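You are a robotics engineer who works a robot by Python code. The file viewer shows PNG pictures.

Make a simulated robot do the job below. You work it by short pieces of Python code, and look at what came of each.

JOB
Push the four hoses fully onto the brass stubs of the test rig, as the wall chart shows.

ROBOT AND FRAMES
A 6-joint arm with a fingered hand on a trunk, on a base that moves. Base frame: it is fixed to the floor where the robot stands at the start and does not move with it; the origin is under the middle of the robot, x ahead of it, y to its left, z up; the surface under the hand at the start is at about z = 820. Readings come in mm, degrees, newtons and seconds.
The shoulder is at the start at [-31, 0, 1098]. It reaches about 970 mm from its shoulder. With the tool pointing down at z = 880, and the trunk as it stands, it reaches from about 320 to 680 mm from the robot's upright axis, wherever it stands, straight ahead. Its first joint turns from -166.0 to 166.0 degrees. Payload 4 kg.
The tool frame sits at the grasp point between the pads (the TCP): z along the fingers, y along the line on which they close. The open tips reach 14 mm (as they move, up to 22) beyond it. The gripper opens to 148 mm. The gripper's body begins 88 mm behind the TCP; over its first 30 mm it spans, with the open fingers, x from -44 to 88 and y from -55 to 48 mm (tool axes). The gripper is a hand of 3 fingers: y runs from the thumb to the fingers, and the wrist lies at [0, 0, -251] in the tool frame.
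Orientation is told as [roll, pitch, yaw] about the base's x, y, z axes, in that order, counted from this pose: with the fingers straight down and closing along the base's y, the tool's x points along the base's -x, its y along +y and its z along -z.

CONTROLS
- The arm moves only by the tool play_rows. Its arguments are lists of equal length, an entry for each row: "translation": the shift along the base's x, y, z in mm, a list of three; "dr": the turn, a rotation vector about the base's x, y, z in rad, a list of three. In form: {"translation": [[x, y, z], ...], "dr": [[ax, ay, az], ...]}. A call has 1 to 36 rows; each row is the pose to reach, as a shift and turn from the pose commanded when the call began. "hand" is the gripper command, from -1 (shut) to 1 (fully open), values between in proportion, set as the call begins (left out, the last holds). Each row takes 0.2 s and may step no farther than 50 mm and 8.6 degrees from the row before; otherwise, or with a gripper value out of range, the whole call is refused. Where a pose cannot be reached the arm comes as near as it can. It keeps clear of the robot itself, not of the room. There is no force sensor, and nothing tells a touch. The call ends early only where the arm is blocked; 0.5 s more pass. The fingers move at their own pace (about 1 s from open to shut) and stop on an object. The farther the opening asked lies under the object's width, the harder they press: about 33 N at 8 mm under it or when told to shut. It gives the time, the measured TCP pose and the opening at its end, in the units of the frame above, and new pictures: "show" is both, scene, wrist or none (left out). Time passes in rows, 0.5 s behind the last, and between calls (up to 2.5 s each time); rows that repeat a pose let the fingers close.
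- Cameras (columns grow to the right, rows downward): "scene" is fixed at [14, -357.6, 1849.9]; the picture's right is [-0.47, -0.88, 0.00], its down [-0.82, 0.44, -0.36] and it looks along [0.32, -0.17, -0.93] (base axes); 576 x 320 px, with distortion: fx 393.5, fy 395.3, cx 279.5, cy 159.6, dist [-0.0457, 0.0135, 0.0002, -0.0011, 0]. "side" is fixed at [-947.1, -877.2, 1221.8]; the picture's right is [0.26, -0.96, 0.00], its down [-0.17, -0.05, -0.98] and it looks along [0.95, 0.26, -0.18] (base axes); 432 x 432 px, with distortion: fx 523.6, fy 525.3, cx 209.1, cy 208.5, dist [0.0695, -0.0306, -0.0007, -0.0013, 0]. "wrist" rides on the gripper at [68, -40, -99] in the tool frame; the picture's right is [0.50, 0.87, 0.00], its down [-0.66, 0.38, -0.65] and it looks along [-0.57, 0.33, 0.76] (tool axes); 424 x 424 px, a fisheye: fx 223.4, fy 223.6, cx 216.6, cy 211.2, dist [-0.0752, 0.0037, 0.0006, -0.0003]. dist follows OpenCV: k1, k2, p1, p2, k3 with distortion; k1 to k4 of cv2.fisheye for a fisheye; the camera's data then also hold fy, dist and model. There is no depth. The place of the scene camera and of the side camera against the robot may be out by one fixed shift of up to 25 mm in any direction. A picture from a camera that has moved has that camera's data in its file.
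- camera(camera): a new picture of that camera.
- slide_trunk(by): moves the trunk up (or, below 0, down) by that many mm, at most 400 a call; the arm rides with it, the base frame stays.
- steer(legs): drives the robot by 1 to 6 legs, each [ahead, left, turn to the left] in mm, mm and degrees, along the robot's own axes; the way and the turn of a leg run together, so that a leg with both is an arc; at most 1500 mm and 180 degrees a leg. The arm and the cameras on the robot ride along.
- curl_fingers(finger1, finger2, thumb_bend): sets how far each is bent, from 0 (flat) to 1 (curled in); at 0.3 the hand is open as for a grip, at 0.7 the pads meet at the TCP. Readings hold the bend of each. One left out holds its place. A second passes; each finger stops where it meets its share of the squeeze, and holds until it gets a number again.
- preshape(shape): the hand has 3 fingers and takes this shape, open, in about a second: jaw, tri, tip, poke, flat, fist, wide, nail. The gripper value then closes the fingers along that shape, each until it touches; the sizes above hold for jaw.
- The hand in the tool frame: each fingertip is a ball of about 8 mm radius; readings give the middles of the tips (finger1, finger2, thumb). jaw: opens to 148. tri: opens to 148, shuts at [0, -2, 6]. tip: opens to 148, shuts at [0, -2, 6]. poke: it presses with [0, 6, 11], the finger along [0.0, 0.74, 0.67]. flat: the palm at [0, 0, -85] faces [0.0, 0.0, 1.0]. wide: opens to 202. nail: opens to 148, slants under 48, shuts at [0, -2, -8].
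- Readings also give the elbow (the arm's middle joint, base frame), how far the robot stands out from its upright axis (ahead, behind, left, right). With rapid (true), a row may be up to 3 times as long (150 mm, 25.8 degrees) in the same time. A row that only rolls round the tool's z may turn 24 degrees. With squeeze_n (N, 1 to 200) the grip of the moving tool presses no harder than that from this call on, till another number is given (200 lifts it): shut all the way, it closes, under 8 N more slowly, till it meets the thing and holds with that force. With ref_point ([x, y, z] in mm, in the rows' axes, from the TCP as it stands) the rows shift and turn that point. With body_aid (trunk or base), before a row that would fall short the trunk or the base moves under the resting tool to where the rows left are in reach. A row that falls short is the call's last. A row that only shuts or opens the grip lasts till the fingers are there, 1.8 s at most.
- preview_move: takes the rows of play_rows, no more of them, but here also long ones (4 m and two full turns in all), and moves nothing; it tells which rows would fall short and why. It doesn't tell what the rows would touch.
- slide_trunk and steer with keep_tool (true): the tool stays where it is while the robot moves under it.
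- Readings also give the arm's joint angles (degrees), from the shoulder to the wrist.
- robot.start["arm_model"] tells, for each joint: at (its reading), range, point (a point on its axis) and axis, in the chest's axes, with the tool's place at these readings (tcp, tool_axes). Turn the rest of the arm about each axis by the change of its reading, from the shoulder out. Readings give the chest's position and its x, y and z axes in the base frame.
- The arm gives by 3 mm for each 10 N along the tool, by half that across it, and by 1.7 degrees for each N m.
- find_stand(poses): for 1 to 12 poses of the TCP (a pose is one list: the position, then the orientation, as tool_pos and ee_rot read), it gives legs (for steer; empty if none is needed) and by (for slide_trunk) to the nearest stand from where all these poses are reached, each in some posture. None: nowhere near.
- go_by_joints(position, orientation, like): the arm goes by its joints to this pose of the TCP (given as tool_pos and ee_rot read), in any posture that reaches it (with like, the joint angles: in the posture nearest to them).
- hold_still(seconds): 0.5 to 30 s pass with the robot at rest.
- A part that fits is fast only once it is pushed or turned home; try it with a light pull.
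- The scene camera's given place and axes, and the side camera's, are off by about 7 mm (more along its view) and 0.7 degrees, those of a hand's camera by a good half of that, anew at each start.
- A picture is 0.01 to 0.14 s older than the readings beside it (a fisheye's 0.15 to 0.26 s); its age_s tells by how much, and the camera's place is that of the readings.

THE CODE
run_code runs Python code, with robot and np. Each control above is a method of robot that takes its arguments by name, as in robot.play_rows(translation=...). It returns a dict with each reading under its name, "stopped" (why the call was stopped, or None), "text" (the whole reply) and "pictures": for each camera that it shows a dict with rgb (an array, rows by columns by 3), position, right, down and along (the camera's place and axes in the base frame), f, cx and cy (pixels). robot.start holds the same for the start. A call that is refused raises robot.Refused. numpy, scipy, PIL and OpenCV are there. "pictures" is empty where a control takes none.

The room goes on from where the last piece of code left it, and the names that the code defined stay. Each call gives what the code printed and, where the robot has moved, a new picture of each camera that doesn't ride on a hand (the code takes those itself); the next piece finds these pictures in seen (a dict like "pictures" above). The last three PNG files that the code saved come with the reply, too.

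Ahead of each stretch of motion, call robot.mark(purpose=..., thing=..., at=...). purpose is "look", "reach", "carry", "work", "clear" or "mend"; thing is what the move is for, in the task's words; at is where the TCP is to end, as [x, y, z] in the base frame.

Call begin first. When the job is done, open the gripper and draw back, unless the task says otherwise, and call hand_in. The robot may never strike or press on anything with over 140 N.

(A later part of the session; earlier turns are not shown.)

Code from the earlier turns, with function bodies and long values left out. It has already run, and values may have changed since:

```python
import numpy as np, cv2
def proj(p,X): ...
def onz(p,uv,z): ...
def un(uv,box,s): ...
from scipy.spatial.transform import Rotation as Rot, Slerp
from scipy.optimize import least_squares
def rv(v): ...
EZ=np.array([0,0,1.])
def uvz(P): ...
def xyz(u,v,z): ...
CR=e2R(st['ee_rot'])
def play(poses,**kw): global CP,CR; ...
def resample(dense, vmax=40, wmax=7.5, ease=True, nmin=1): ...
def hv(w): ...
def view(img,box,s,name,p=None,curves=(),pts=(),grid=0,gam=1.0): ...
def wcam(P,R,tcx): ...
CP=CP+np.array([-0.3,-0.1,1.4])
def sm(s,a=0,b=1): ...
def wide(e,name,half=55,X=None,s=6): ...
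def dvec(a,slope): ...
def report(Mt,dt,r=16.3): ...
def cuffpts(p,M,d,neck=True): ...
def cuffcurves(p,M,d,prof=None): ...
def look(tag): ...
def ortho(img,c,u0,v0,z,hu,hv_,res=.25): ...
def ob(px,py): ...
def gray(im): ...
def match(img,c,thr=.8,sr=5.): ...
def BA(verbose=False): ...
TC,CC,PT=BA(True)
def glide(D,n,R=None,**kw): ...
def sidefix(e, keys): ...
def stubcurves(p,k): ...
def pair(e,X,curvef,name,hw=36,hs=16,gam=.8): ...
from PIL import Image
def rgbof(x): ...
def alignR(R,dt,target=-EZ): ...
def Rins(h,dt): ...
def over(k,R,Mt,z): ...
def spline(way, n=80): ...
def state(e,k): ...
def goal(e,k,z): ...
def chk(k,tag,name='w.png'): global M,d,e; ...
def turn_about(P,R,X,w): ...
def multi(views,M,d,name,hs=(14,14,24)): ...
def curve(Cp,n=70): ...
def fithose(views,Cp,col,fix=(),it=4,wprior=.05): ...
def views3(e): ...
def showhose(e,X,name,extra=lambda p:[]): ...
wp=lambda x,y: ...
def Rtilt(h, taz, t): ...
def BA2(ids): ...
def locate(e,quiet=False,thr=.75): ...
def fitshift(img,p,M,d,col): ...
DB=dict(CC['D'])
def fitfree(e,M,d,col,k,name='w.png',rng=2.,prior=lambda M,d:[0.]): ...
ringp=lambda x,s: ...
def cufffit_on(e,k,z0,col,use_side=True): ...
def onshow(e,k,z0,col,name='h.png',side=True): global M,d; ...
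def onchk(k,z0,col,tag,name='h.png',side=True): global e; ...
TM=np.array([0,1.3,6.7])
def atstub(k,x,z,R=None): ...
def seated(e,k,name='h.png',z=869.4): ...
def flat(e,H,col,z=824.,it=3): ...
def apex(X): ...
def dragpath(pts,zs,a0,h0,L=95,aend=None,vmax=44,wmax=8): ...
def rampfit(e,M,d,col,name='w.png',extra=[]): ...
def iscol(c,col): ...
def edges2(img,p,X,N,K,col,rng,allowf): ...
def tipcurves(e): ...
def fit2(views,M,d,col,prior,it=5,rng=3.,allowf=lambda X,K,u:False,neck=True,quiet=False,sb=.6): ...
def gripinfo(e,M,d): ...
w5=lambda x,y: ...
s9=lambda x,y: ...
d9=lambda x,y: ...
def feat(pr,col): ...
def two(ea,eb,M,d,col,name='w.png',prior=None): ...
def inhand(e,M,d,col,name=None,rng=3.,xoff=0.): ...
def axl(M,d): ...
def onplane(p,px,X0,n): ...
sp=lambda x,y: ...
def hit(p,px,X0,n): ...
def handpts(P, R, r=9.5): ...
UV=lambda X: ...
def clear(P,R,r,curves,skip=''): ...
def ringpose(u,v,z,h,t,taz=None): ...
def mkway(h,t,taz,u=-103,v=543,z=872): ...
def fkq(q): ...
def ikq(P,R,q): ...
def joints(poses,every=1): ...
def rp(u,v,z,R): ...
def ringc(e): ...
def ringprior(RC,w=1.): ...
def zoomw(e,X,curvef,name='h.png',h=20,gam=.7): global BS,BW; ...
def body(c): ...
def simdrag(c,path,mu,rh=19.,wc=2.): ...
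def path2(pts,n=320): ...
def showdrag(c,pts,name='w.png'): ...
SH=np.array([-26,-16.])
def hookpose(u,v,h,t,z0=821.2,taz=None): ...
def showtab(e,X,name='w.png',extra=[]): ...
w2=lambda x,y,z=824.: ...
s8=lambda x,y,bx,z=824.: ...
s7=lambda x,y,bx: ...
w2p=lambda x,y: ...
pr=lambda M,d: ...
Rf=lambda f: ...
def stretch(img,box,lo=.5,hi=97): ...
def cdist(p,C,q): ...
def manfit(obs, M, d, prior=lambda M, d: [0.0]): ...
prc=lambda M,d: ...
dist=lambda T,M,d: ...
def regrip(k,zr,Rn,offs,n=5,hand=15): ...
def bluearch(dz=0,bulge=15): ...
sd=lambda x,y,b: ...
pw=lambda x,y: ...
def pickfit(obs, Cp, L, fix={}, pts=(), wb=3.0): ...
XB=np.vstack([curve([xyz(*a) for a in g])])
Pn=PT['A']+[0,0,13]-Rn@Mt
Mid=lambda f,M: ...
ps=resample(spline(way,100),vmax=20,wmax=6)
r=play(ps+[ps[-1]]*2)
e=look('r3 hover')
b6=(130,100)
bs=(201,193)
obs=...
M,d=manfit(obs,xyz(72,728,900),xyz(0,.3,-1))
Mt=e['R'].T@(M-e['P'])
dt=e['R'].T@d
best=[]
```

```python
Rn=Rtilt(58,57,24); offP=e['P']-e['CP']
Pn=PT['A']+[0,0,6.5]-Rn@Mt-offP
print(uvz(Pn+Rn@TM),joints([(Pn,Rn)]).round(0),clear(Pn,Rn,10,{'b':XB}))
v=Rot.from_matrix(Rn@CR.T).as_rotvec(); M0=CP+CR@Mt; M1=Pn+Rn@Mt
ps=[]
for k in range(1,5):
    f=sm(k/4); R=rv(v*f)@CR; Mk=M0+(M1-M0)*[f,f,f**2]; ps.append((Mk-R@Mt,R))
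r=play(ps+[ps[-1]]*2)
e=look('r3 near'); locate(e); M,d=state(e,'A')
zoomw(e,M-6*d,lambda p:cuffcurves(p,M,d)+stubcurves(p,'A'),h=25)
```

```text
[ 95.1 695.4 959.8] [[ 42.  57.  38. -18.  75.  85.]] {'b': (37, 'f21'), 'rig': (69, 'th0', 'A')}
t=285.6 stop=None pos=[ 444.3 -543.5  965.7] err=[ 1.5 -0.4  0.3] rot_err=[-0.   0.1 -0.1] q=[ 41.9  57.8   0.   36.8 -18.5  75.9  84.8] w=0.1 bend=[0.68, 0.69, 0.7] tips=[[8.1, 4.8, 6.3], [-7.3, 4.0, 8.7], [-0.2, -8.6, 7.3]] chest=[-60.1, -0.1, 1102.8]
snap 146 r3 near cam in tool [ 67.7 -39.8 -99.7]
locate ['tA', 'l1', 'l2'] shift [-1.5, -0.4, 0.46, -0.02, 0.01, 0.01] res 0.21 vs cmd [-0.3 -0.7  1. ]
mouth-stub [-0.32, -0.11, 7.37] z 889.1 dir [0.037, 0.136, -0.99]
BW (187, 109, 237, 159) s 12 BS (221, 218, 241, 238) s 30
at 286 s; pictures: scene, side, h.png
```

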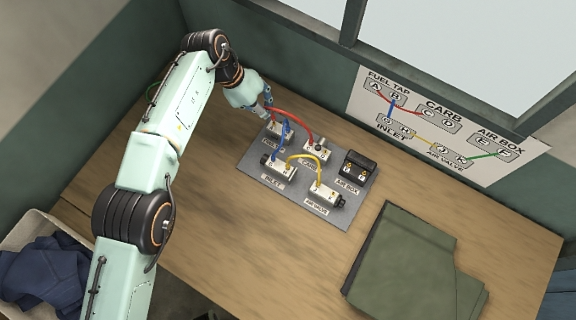

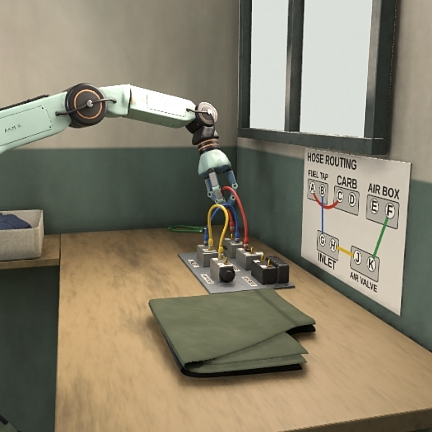

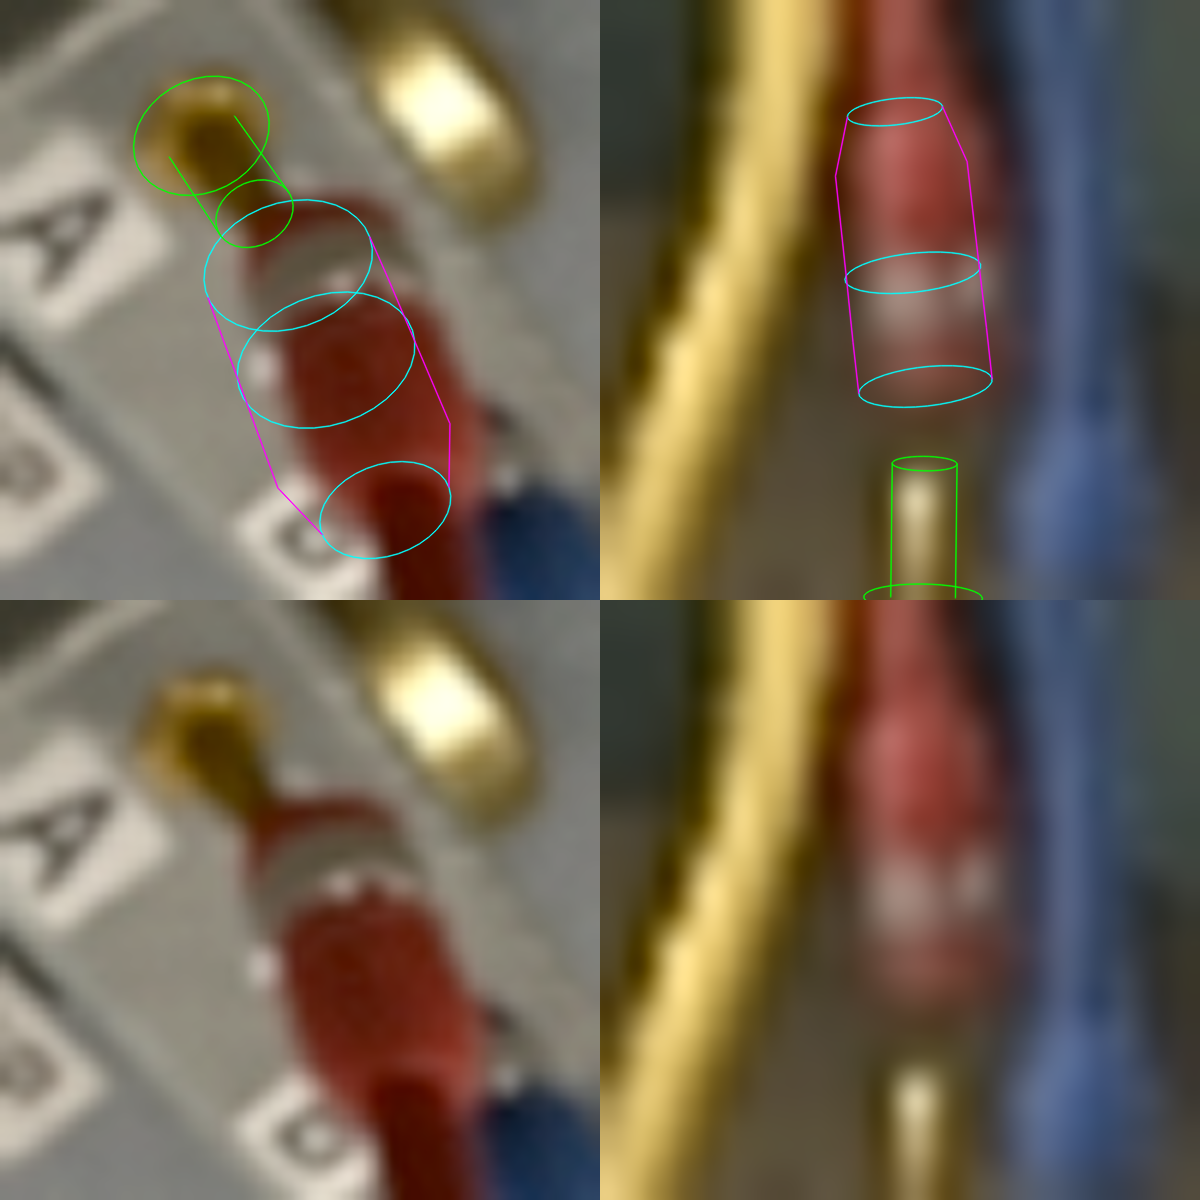

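```python
w=lambda x,y:un((x,y),BW,12); s_=lambda x,y:un((x-600+5,y),BS,30)
obs=[(e['cam'],w(335,189),('ring',0,6.2),.35),(e['cam'],w(385,205),('ring',0,6.2),.35),(e['cam'],w(243,250),('ring',0,6.2),.4)]+[(e['cam'],w(*q),'sil',.35) for q in [(257,320),(297,455),(412,240),(462,370)]]+[(e['cam'],w(408,490),('ax',26.5),1.)]+[(DB,s_(*q),'sil',.25) for q in [(857,230),(869,350),(990,200),(1007,350)]]+[(DB,s_(940,390),('ax',0),.35)]
M,d=manfit(obs,M,d,prior=lambda M,d:[(np.linalg.norm(M-ringc(e))-73.5)/.8])
Mt=e['R'].T@(M-e['P']); dt=e['R'].T@d; state(e,'A')
zoomw(e,M-6*d,lambda p:cuffcurves(p,M,d)+stubcurves(p,'A'),h=25)
```

```text
res [-0.2, 0.3, 0.1, -0.7, 0.2, -0.4, -0.1, -0.1, -0.1, -0.3, -0.9, 0.1, -0.6, 0.8, -0.6, 0.3] sd uvz [0.5 0.2 0.6]
mouth-stub [-1.46, 2.31, 7.67] z 889.4 dir [-0.03, 0.151, -0.988]
BW (190, 109, 240, 159) s 12 BS (222, 218, 242, 238) s 30
at 286 s; pictures: h.png
```

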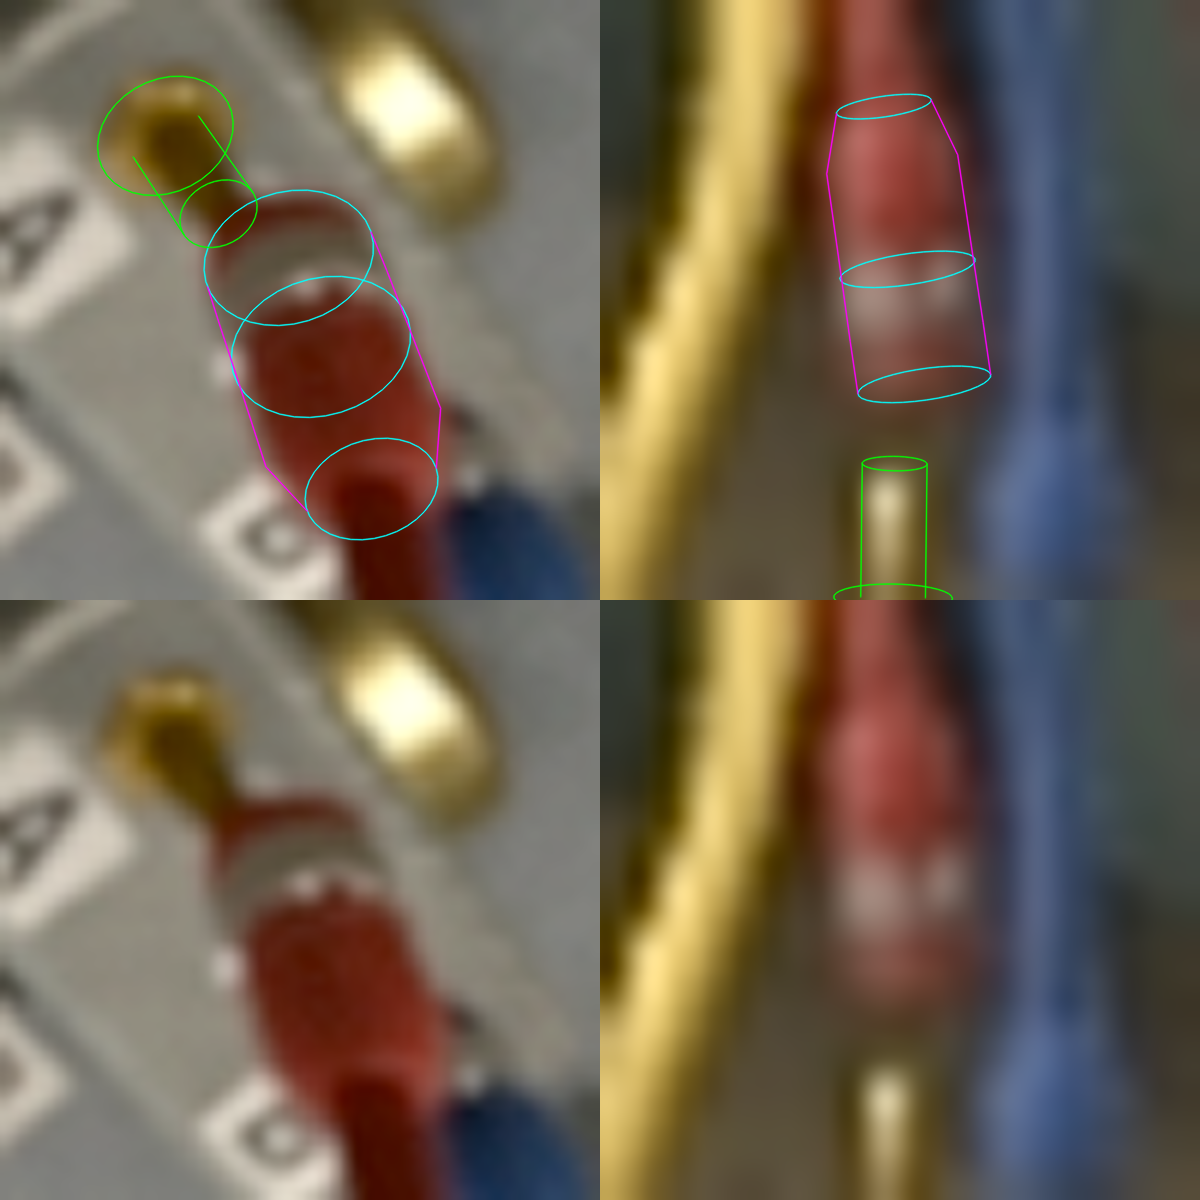

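```python
P0=CP.copy()
r=play([(P0+xyz(1,-1.6,-1.5),CR),(P0+xyz(1.5,-2.4,-4),CR)]+[(P0+xyz(1.5,-2.4,-4),CR)]*2)
e=look('r3 near2'); locate(e); M,d=state(e,'A')
zoomw(e,M-6*d,lambda p:cuffcurves(p,M,d)+stubcurves(p,'A'),h=25)
```

```text
t=286.5 stop=None pos=[ 443.  -540.8  962.2] err=[ 0.2 -0.6  0.8] rot_err=[-0.1  0.  -0.1] q=[ 41.7  57.2   0.   38.7 -18.6  74.7  85.4] w=0.1 bend=[0.68, 0.69, 0.7] tips=[[8.1, 4.8, 6.3], [-7.3, 4.0, 8.7], [-0.2, -8.6, 7.3]] chest=[-60.1, -0.1, 1102.8]
snap 147 r3 near2 cam in tool [ 68.5 -40.5 -99.8]
locate ['tA', 'l1', 'l2'] shift [-1.52, -0.29, 0.6, -0.01, 0.02, 0.0] res 0.14 vs cmd [-0.8 -1.   1.3]
mouth-stub [-0.41, -0.25, 3.95] z 885.7 dir [-0.029, 0.152, -0.988]
BW (190, 109, 240, 159) s 12 BS (220, 219, 240, 239) s 30
at 287 s; pictures: scene, side, h.png
```

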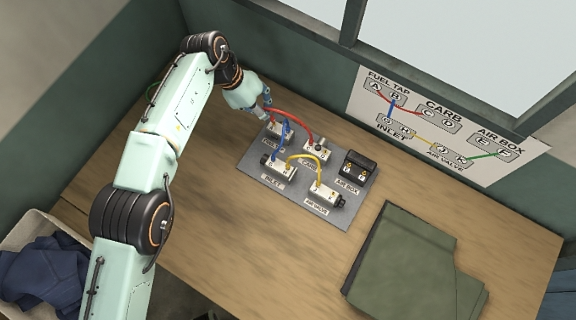

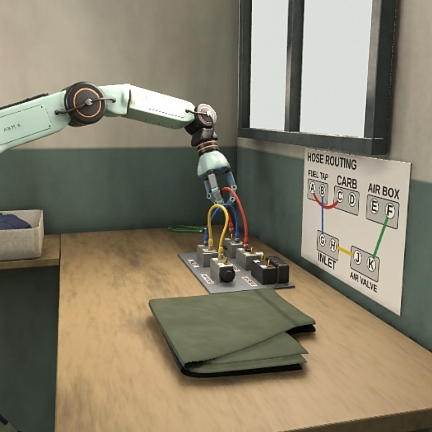

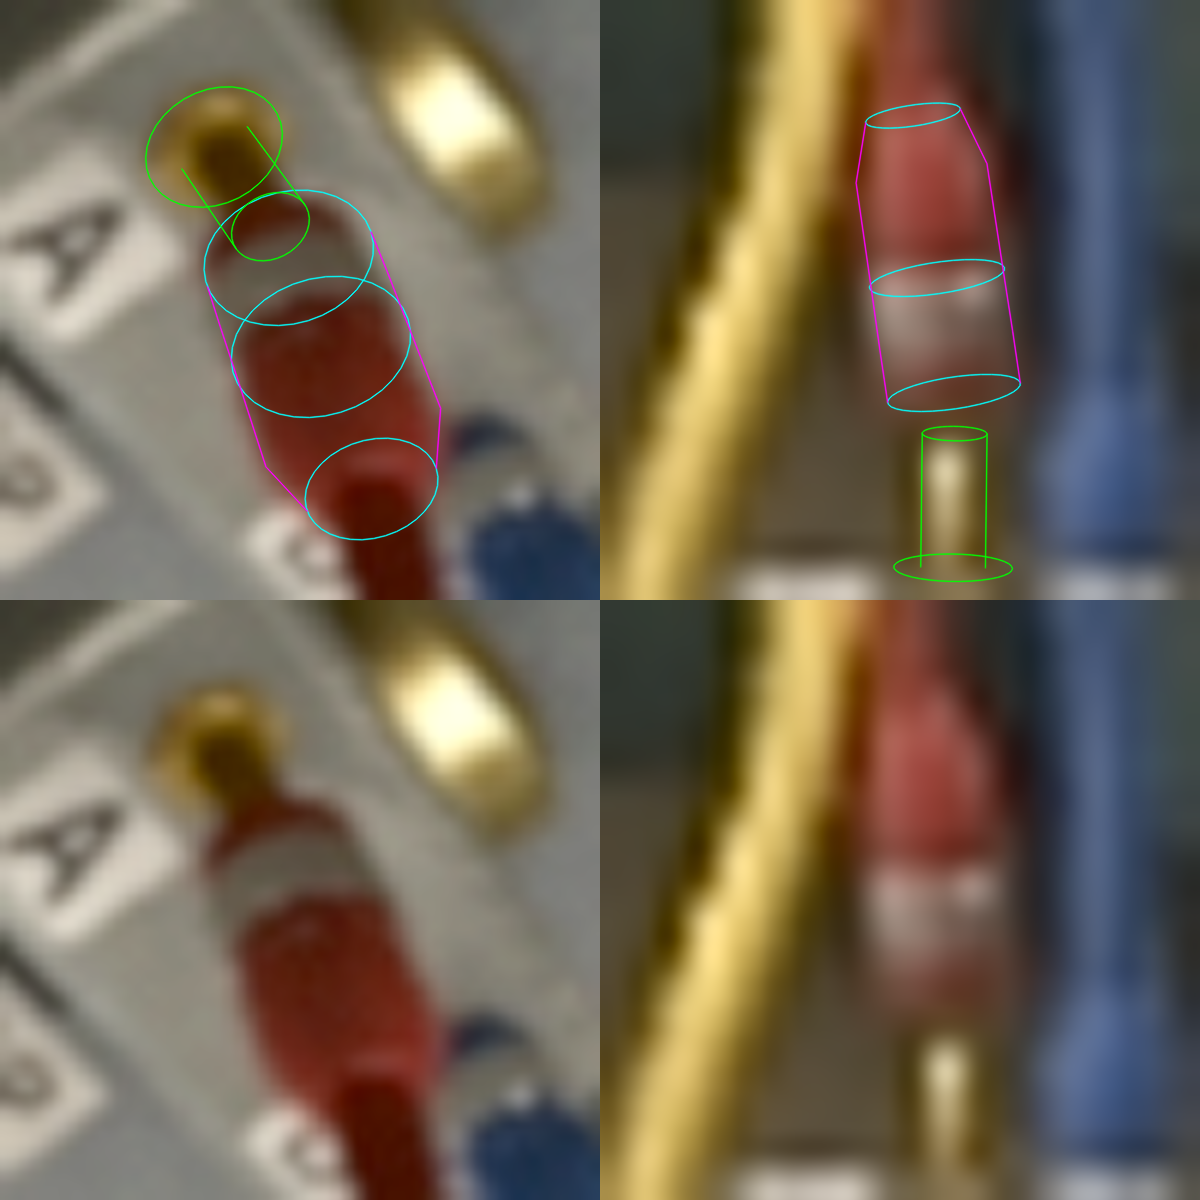

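```python
P0=CP.copy()
seq=[(.3,.3,-3),(.3,.8,-6),(.3,3,-8.5),(.3,6.5,-11)]
r=play([(P0+xyz(*a),CR) for a in seq]+[(P0+xyz(*seq[-1]),CR)]*2)
e=look('r3 hook'); locate(e); M,d=state(e,'A')
Ms=PT['A']-[0,0,6]
zoomw(e,Ms+[0,0,8],lambda p:cuffcurves(p,Ms,-EZ)+stubcurves(p,'A'),h=25)
```

```text
t=287.8 stop=None pos=[ 448.3 -543.9  950.5] err=[1.9 1.7 0.1] rot_err=[-0.1  0.  -0.1] q=[ 41.7  59.7   0.   35.5 -18.6  75.4  85.3] w=0.1 bend=[0.68, 0.69, 0.7] tips=[[8.1, 4.8, 6.3], [-7.3, 4.0, 8.7], [-0.2, -8.6, 7.3]] chest=[-60.3, 0.1, 1102.8]
snap 148 r3 hook cam in tool [ 67.1 -39.7 -99.1]
locate ['tA', 'l1', 'l2', 'l5'] shift [-1.01, -1.15, 0.93, -0.04, 0.03, 0.01] res 0.24 vs cmd [ 0.5 -1.5  1.1]
mouth-stub [1.06, 5.72, -7.21] z 874.5 dir [-0.03, 0.152, -0.988]
BW (187, 115, 237, 165) s 12 BS (221, 222, 241, 242) s 30
at 288 s; pictures: scene, side, h.png
```

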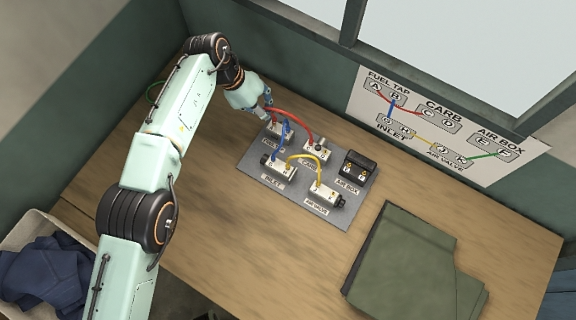

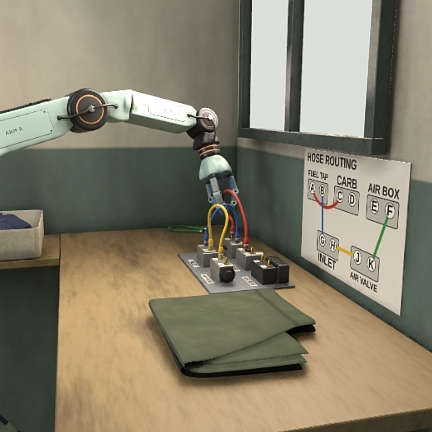

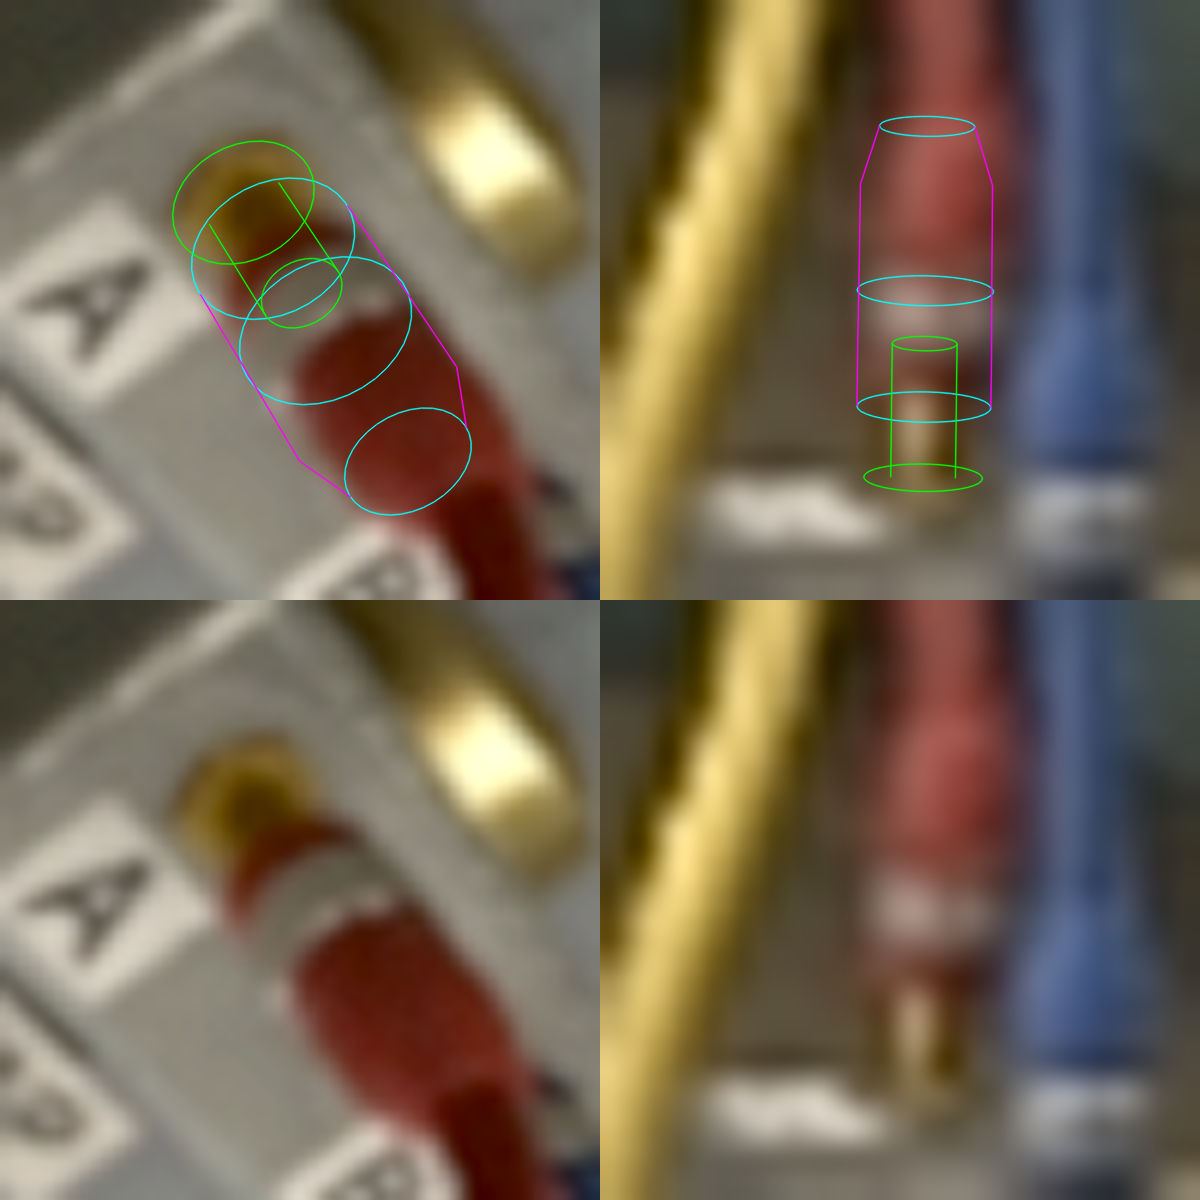

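```python
c0=uvz(CP+CR@TM); offr=uvz(ringc(e))-c0; print(c0,offr)
way=[(CP,CR),ringpose(90,705.5,928,52,21,68),ringpose(83.8,711,907.5,46,18,80)]
ps=resample(spline(way,60),vmax=11,wmax=5)
print(joints(ps).round(0)[-1],[clear(P,R,13,{'b':XB},'A') for P,R in ps[-2:]])
r=play([(CP,CR)]+ps+[ps[-1]]*2,hand=hv(13))
e=look('r3 slid'); locate(e); print(uvz(ringc(e))-uvz(PT['A'])*[1,1,0])
seated(e,'A',z=878)
```

```text
[ 96.9 699.5 944.8] [ 1.2 -1.8 -0.1]
[ 46.  56.  48. -10.  59.  93.] [{'b': (22, 'f22'), 'rig': (31, 'th0', 'cA')}, {'b': (22, 'f22'), 'rig': (28, 'th0', 'cA')}]
t=290.4 stop=None pos=[ 441.2 -563.5  914.2] err=[ 0.9 -0.9  0.7] rot_err=[ 0.2 -0.   0.2] q=[46.  56.5  0.  47.5 -9.4 59.8 92.7] w=13.2 bend=[0.66, 0.66, 0.67] tips=[[13.0, 7.5, 5.2], [-12.5, 6.7, 6.4], [0.4, -14.6, 5.7]] chest=[-60.1, -0.1, 1102.8]
snap 149 r3 slid cam in tool [ 68.8 -39.5 -99.1]
locate [] shift [0.0, 0.0, 0.0, 0.0, 0.0, 0.0] res None vs cmd [0.4 0.2 0.5]
[  1.9   0.8 908.5]
toolpose vs cmd [0.4 1.3 0.5] tips-stub [[-1.6, 14.4, 913.2], [-8.2, -9.6, 907.5], [15.5, -2.5, 904.9]]
at 290 s; pictures: scene, side, h.png
```

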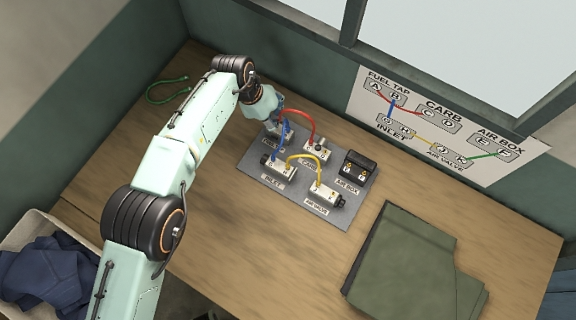

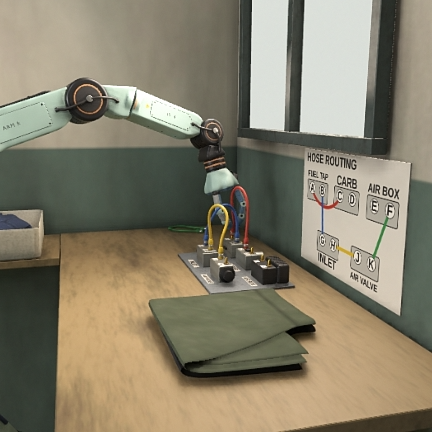

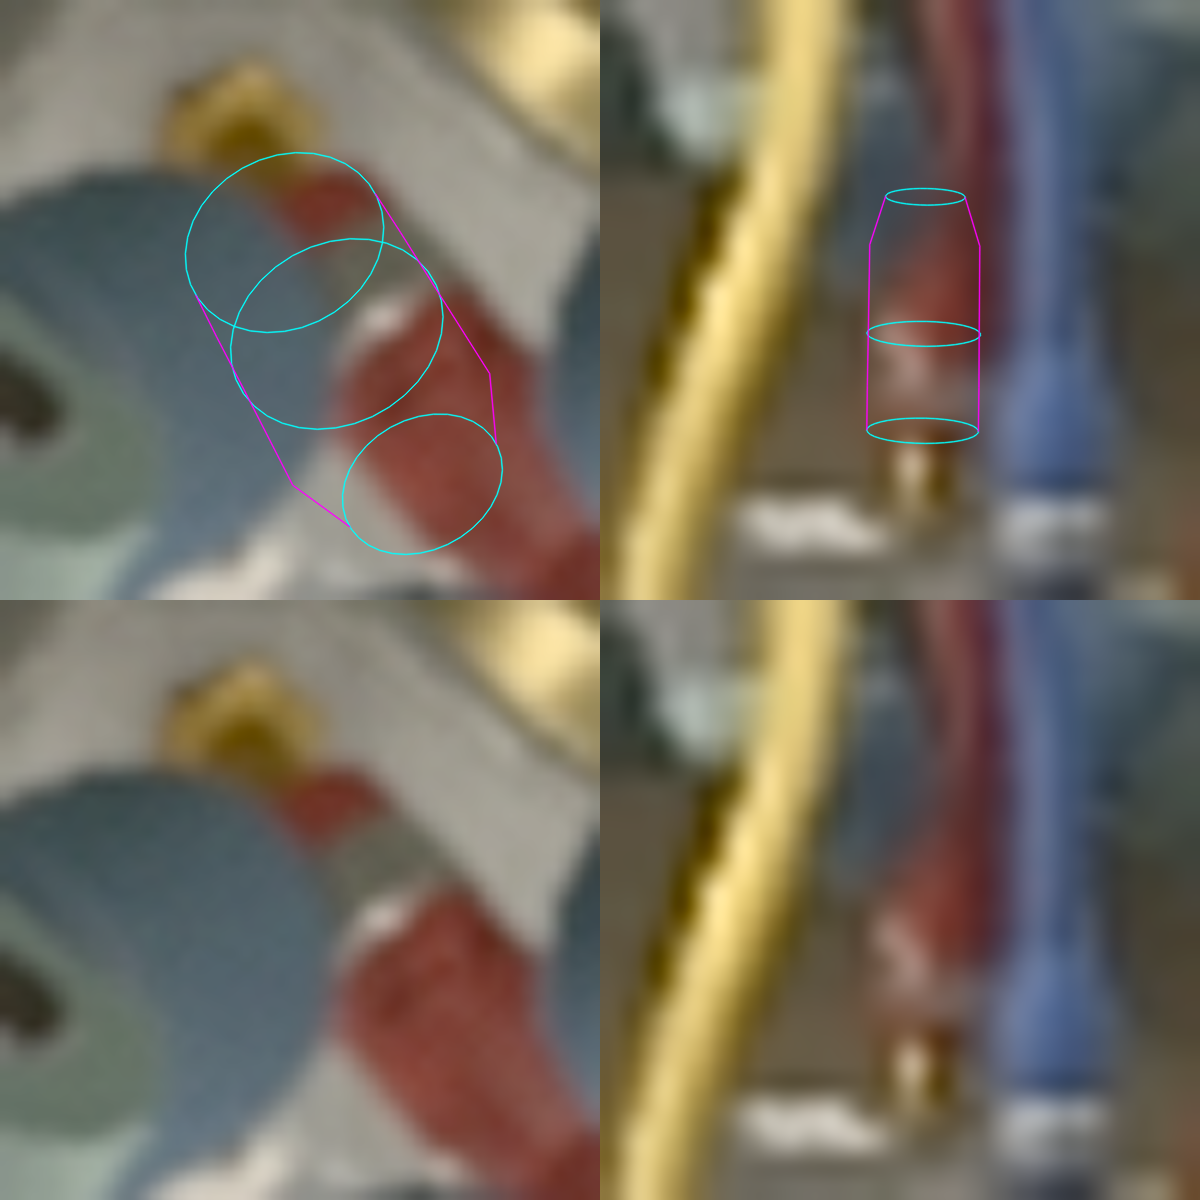

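```python
def wpic(e,box,s,curves=(),name='b.png',gam=.65):
    Image.fromarray(np.hstack([view(e['p']['rgb'],box,s,None,e['cam'],curves,gam=gam),view(e['p']['rgb'],box,s,None,gam=gam)])).save(name); print(box,s)
wpic(e,(180,140,270,260),9,stubcurves(e['cam'],'A'))
```

```text
(180, 140, 270, 260) 9
at 290 s; pictures: b.png
```

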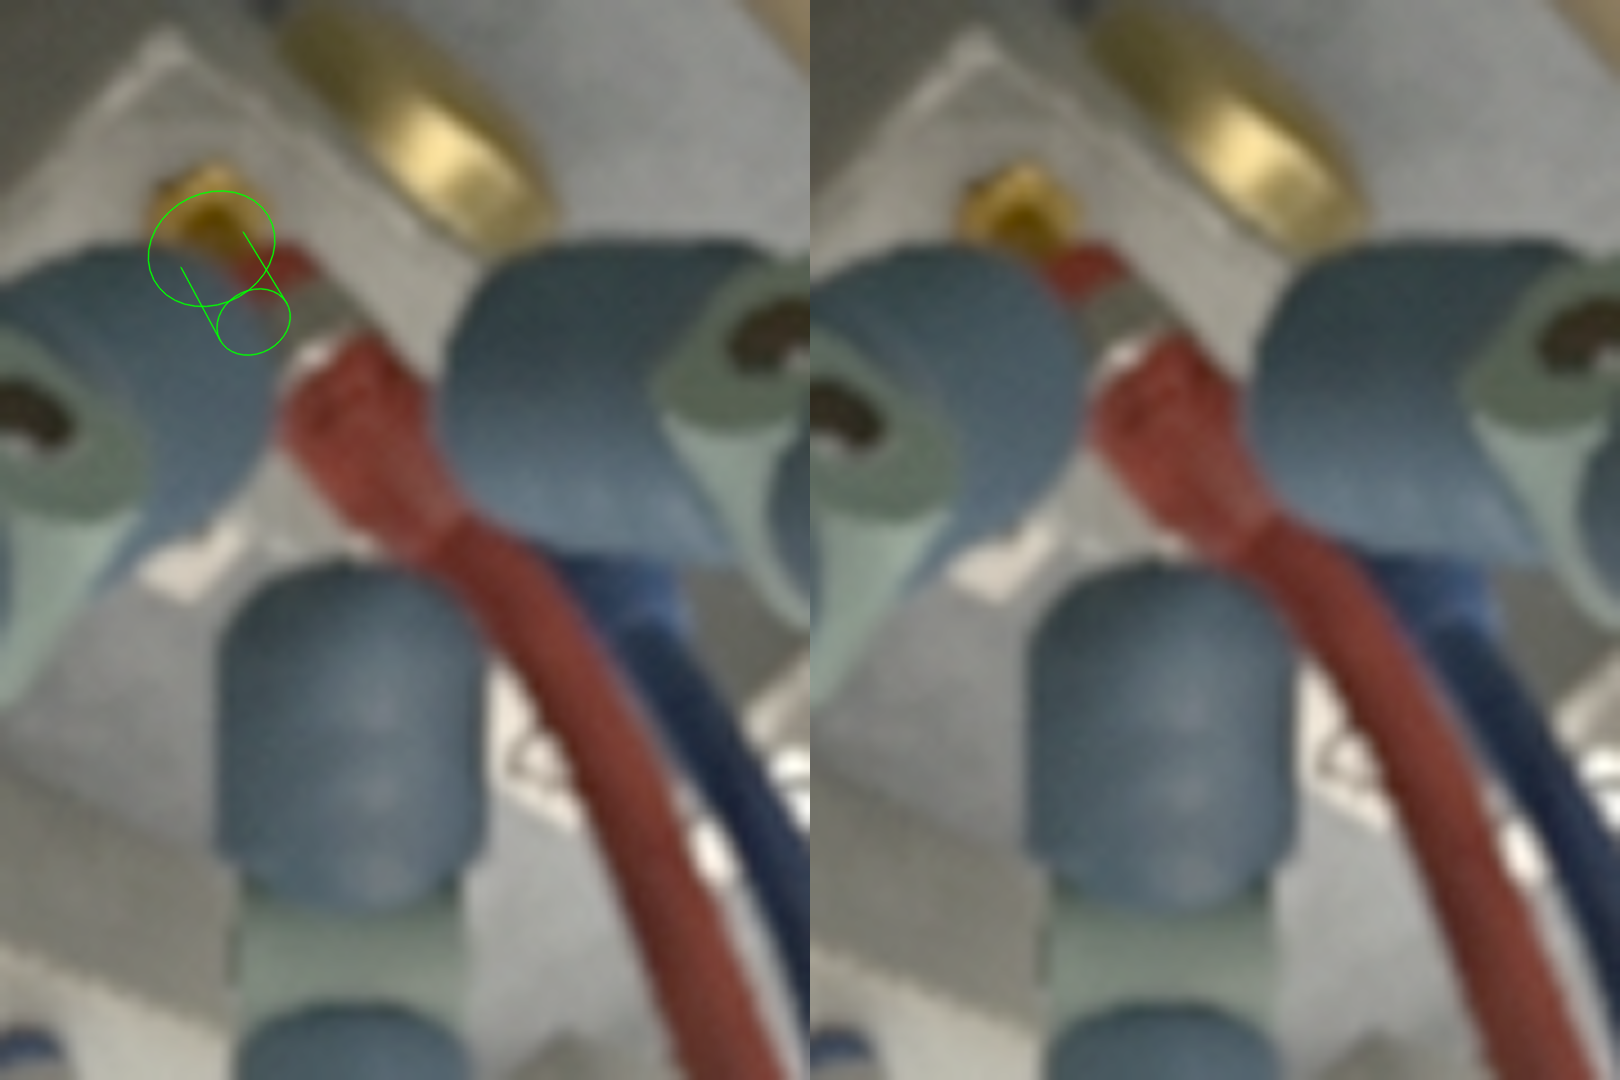

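```python
b9=(180,140)
base=PT['A'].copy(); base[2]=869
def shiftcam(e,X,px,sg=(1.2,1.2,.7)):
    P,R=e['P'].copy(),e['R']
    s=least_squares(lambda x:np.r_[(proj(wcam(P+x,R,TC),X)-px)/.5,x/np.array(sg)],np.zeros(3)); e['P']=P+s.x; e['cam']=wcam(e['P'],R,TC); print('shift',uvz(s.x))
shiftcam(e,base,un((218,222),b9,9))
rc=ringc(e); print('ring-stub',uvz(rc)-uvz(PT['A'])*[1,1,0])
for z in (902,905,908): print('neck',uvz(onz(e['cam'],un((452,548),b9,9),z))-uvz(PT['A'])*[1,1,0])
for z in (906,909,912): print('hose',uvz(onz(e['cam'],un((505,585),b9,9),z))-uvz(PT['A'])*[1,1,0])
print([(uvz(t)-uvz(PT['A'])*[1,1,0]).round(1).tolist() for t in e['P']+e['tips']@e['R'].T])
obs=[(e['cam'],un(q,b9,9),'sil',.4) for q in [(318,268),(385,342),(280,430),(345,520)]]+[(e['cam'],un((285,242),b9,9),('ring',0,6.2),.4),(e['cam'],un((452,548),b9,9),('ax',26.5),1.)]
M,d=manfit(obs,PT['A']-[0,0,2],xyz(.25,-.2,-1),prior=lambda M,d:list((np.cross(d,PT['A']-M))/.6))
print(uvz(M)-uvz(PT['A'])*[1,1,0],uvz(d*100),'neck',uvz(M-26.5*d)-uvz(PT['A'])*[1,1,0])
zoomw(e,M-10*d,lambda p:cuffcurves(p,M,d)+stubcurves(p,'A'),h=30)
```

```text
shift [-1.  -1.9  0.3]
ring-stub [  0.9  -1.2 908.9]
neck [-14.9  -2.3 902. ]
neck [-12.3  -1.4 905. ]
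neck [ -9.7  -0.6 908. ]
hose [-17.7  -1.2 906. ]
hose [-14.9  -0.3 909. ]
hose [-12.1   0.5 912. ]
[[-2.6, 12.5, 913.5], [-9.2, -11.5, 907.8], [14.6, -4.5, 905.3]]
res [2.0, 1.7, -3.6, -0.1, -0.1, 1.0, -1.4, -0.5, -0.7, -1.1] sd uvz [0.5 0.3 0.5]
[  1.4  -0.7 880.5] [ 82.8   8.5 -55.4] neck [-20.5  -2.9 895.2]
BW (185, 151, 245, 211) s 10 BS (221, 221, 241, 241) s 30
at 290 s; pictures: h.png
```

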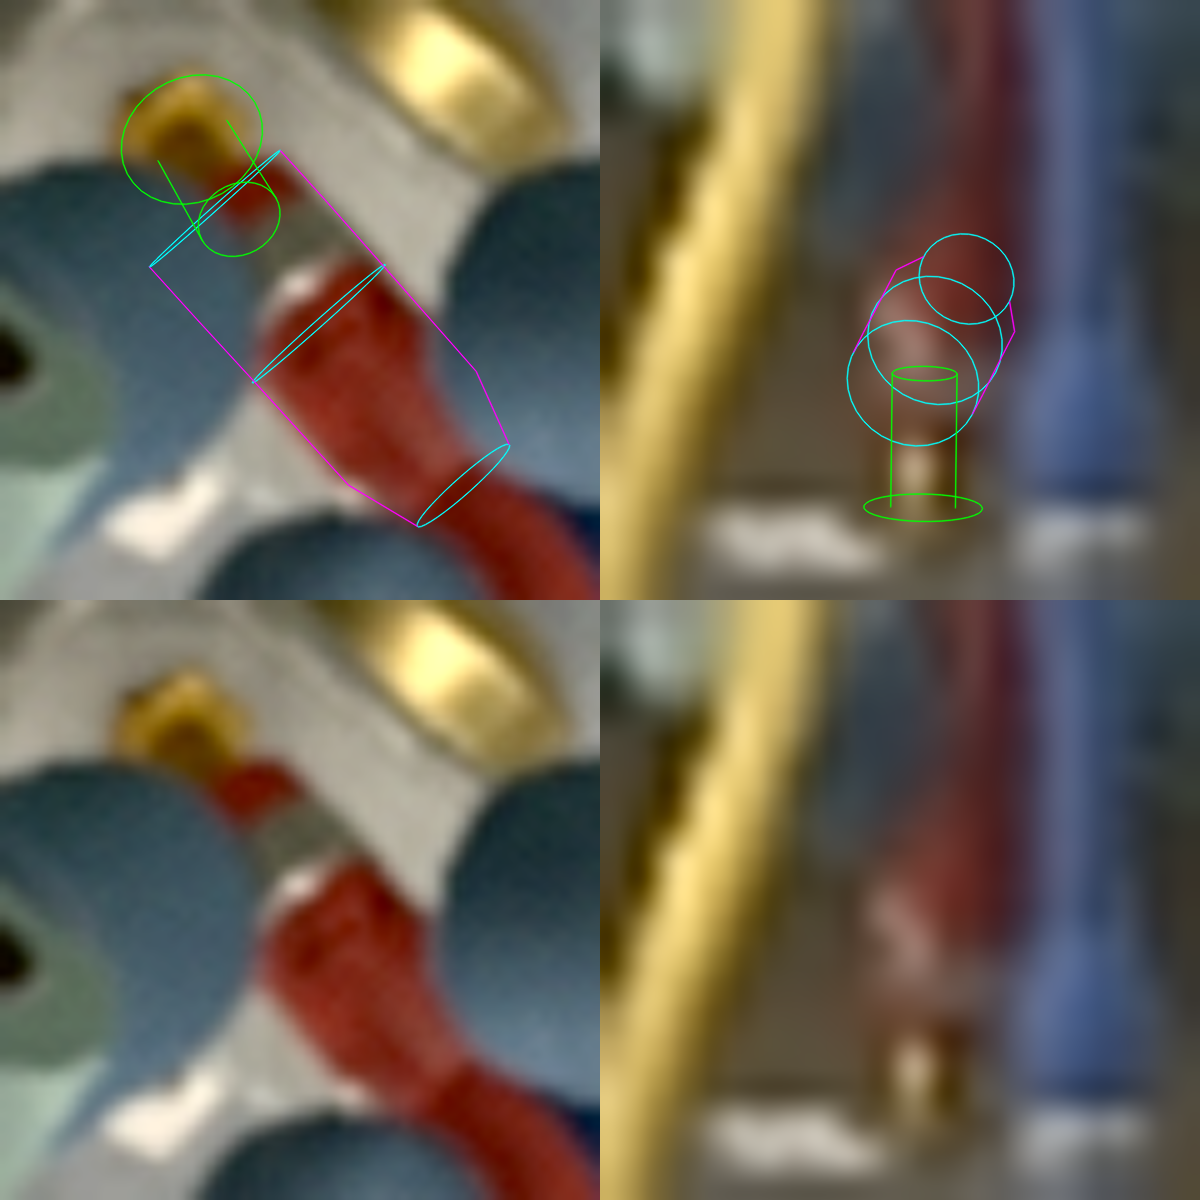

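```python
P0=CP.copy()
seq=[(0,0,2.5),(-2,0,5),(-8,.8,5.5),(-14,1.5,5.5)]
r=play([(P0+xyz(*a),CR) for a in seq]+[(P0+xyz(*seq[-1]),CR)]*2,hand=hv(21))
e=look('r3 catch'); locate(e); print('ring-stub',uvz(ringc(e))-uvz(PT['A'])*[1,1,0])
wpic(e,(170,130,270,260),8,stubcurves(e['cam'],'A'))
wide(e,'a.png',15,xyz(80,710,900),24)
```

```text
t=291.7 stop=None pos=[ 429.4 -571.4  919.9] err=[ 0.3 -0.3  0.9] rot_err=[ 0.2 -0.   0.2] q=[47.2 55.7  0.  48.4 -9.  59.5 91.4] w=19.9 bend=[0.64, 0.64, 0.65] tips=[[15.6, 8.2, 6.0], [-15.9, 9.1, 5.8], [-0.1, -18.9, 6.3]] chest=[-60.1, -0.0, 1102.8]
snap 150 r3 catch cam in tool [ 68.3 -39.9 -98.5]
locate [] shift [0.0, 0.0, 0.0, 0.0, 0.0, 0.0] res None vs cmd [ 0.5 -0.7  0.4]
ring-stub [-11.8   0.9 913.6]
(170, 130, 270, 260) 8
S box (260, 105) s 24
D box (217, 212) s 24
at 292 s; pictures: scene, side, b.png, a.png
```

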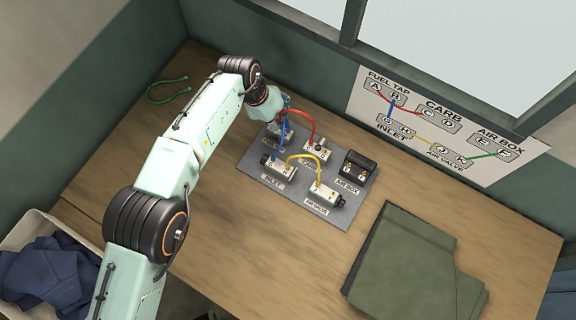

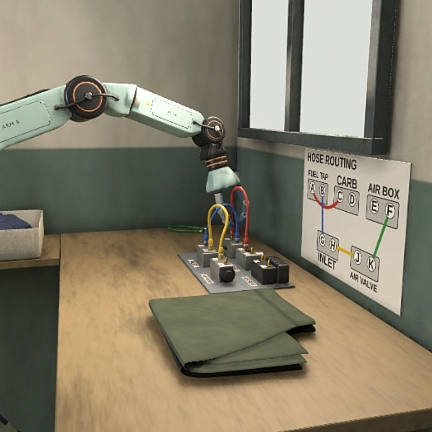

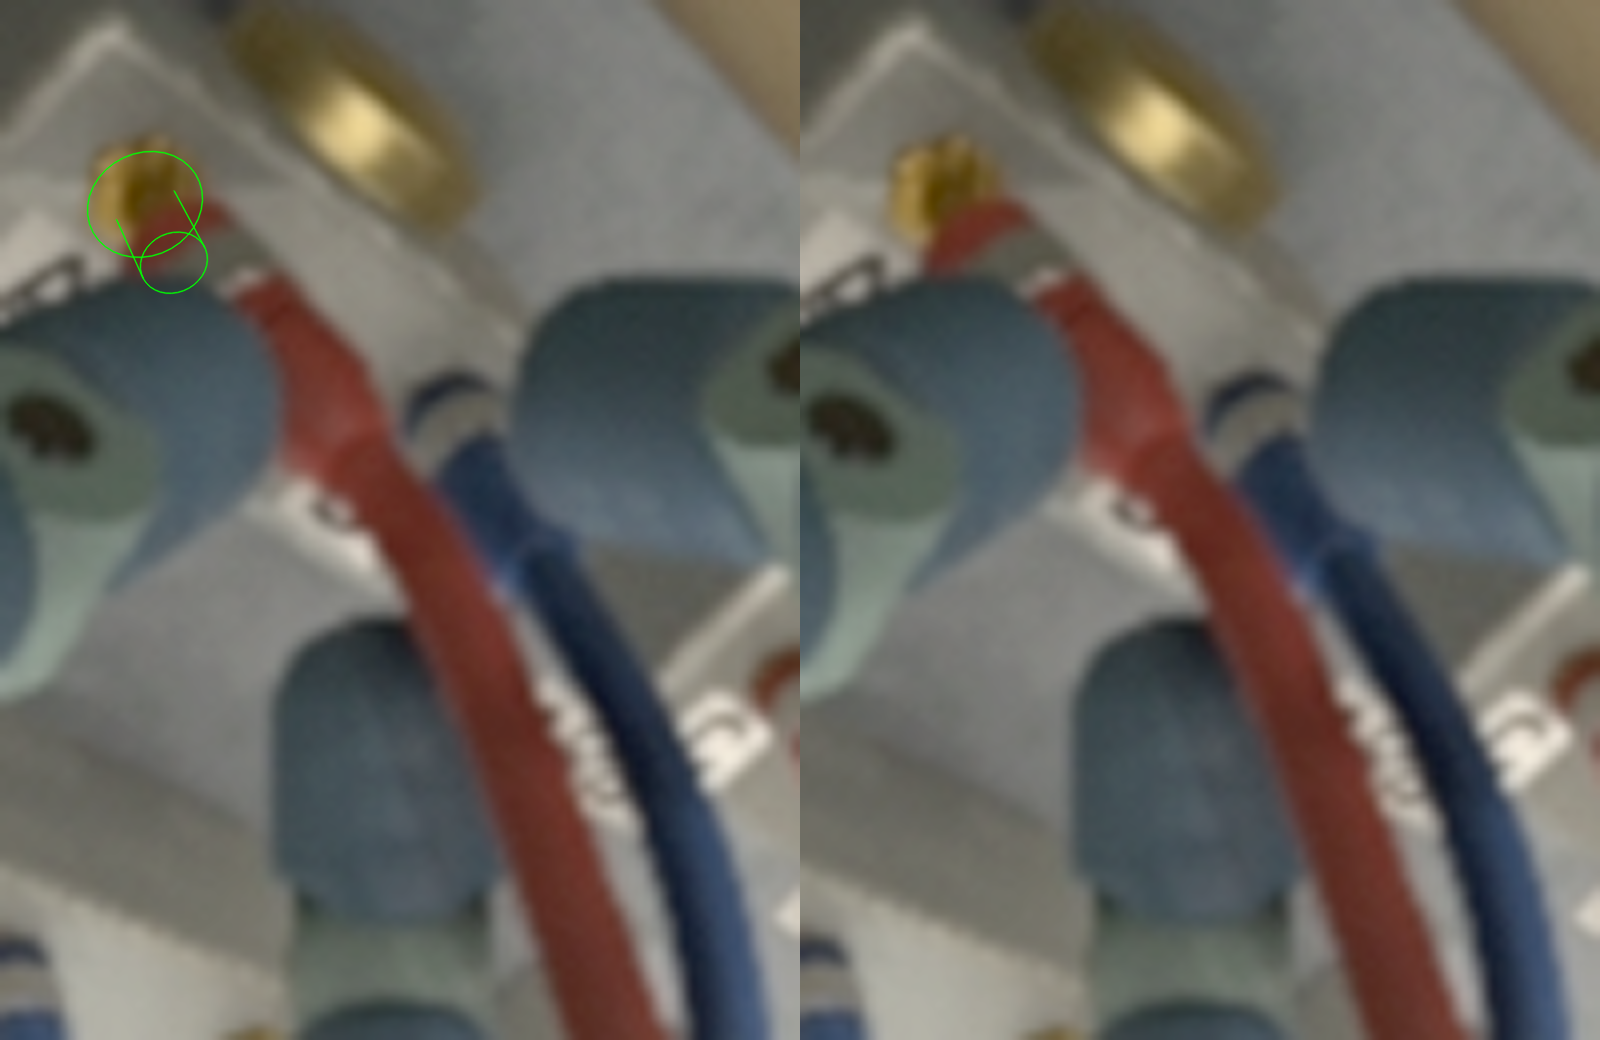

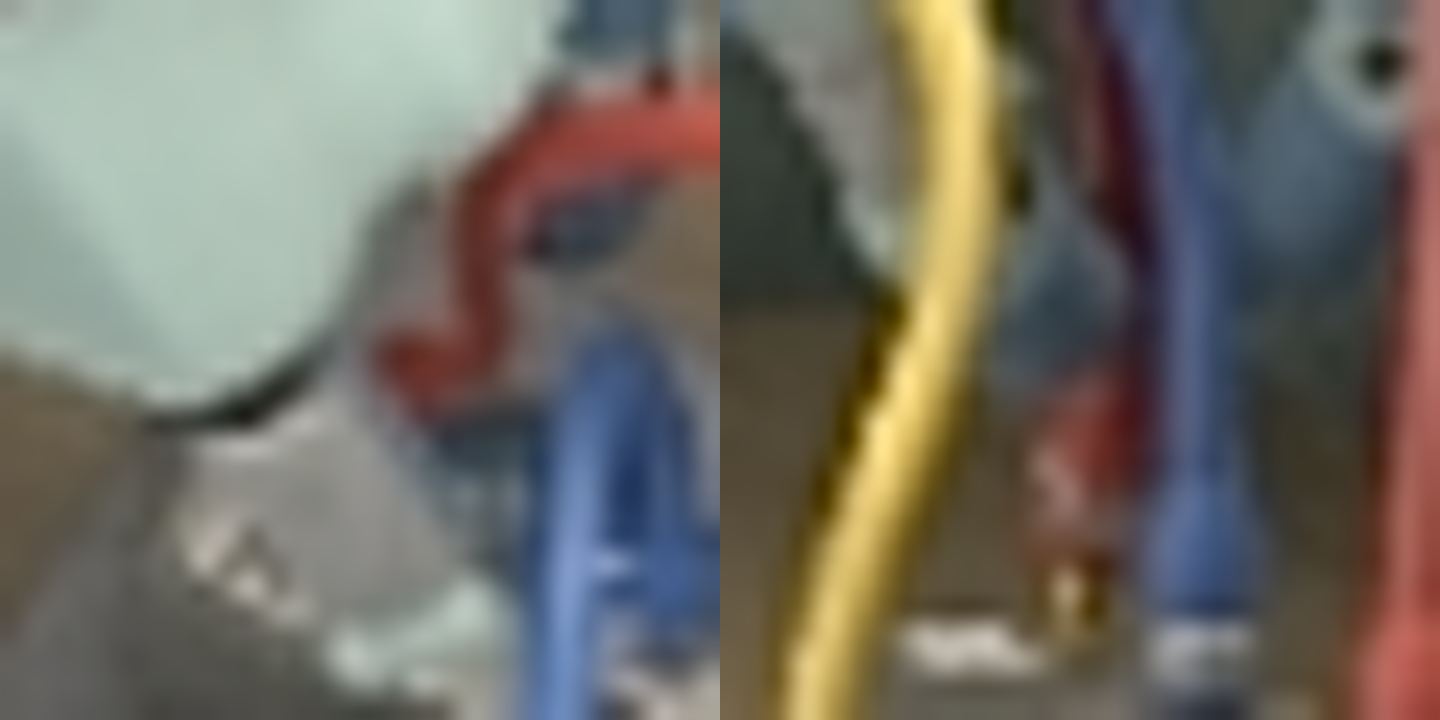

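```python
b8=(170,130)
shiftcam(e,base,un((147,193),b8,8))
rel=lambda X,k='A':(uvz(X)-uvz(PT[k])*[1,1,0]).round(1).tolist()
print('ring',rel(ringc(e)),[rel(t) for t in e['P']+e['tips']@e['R'].T])
for z in (901,903,905,907): X=onz(e['cam'],un((358,462),b8,8),z); print('neck',rel(X),np.linalg.norm(X-PT['A']+[0,0,1.5]).round(1))
for q in [(405,525),(440,590),(470,660),(500,740)]: print(q,[rel(onz(e['cam'],un(q,b8,8),z)) for z in (910,914,918,922)])
print(np.linalg.norm(onz(e['cam'],un((358,462),b8,8),904)-e['cam']['position']))
```

```text
shift [-0.5 -0.9  0.1]
ring [-12.3, -0.0, 913.7] [[-16.1, 16.8, 918.6], [-25.7, -12.8, 913.7], [4.9, -4.2, 908.8]]
neck [-16.0, -1.1, 901.0] 26.3
neck [-14.6, -0.6, 903.0] 27.1
neck [-13.2, -0.0, 905.0] 28.1
neck [-11.7, 0.5, 907.0] 29.3
(405, 525) [[-17.2, -0.7, 910.0], [-14.0, 0.5, 914.0], [-10.9, 1.6, 918.0], [-7.7, 2.8, 922.0]]
(440, 590) [[-24.5, -3.6, 910.0], [-21.1, -2.3, 914.0], [-17.7, -1.1, 918.0], [-14.3, 0.2, 922.0]]
(470, 660) [[-32.5, -7.3, 910.0], [-28.8, -5.9, 914.0], [-25.1, -4.5, 918.0], [-21.4, -3.1, 922.0]]
(500, 740) [[-42.1, -12.2, 910.0], [-38.0, -10.7, 914.0], [-34.0, -9.1, 918.0], [-29.9, -7.5, 922.0]]
144.61424586286518
at 292 s; pictures: none, as the robot has not moved
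```

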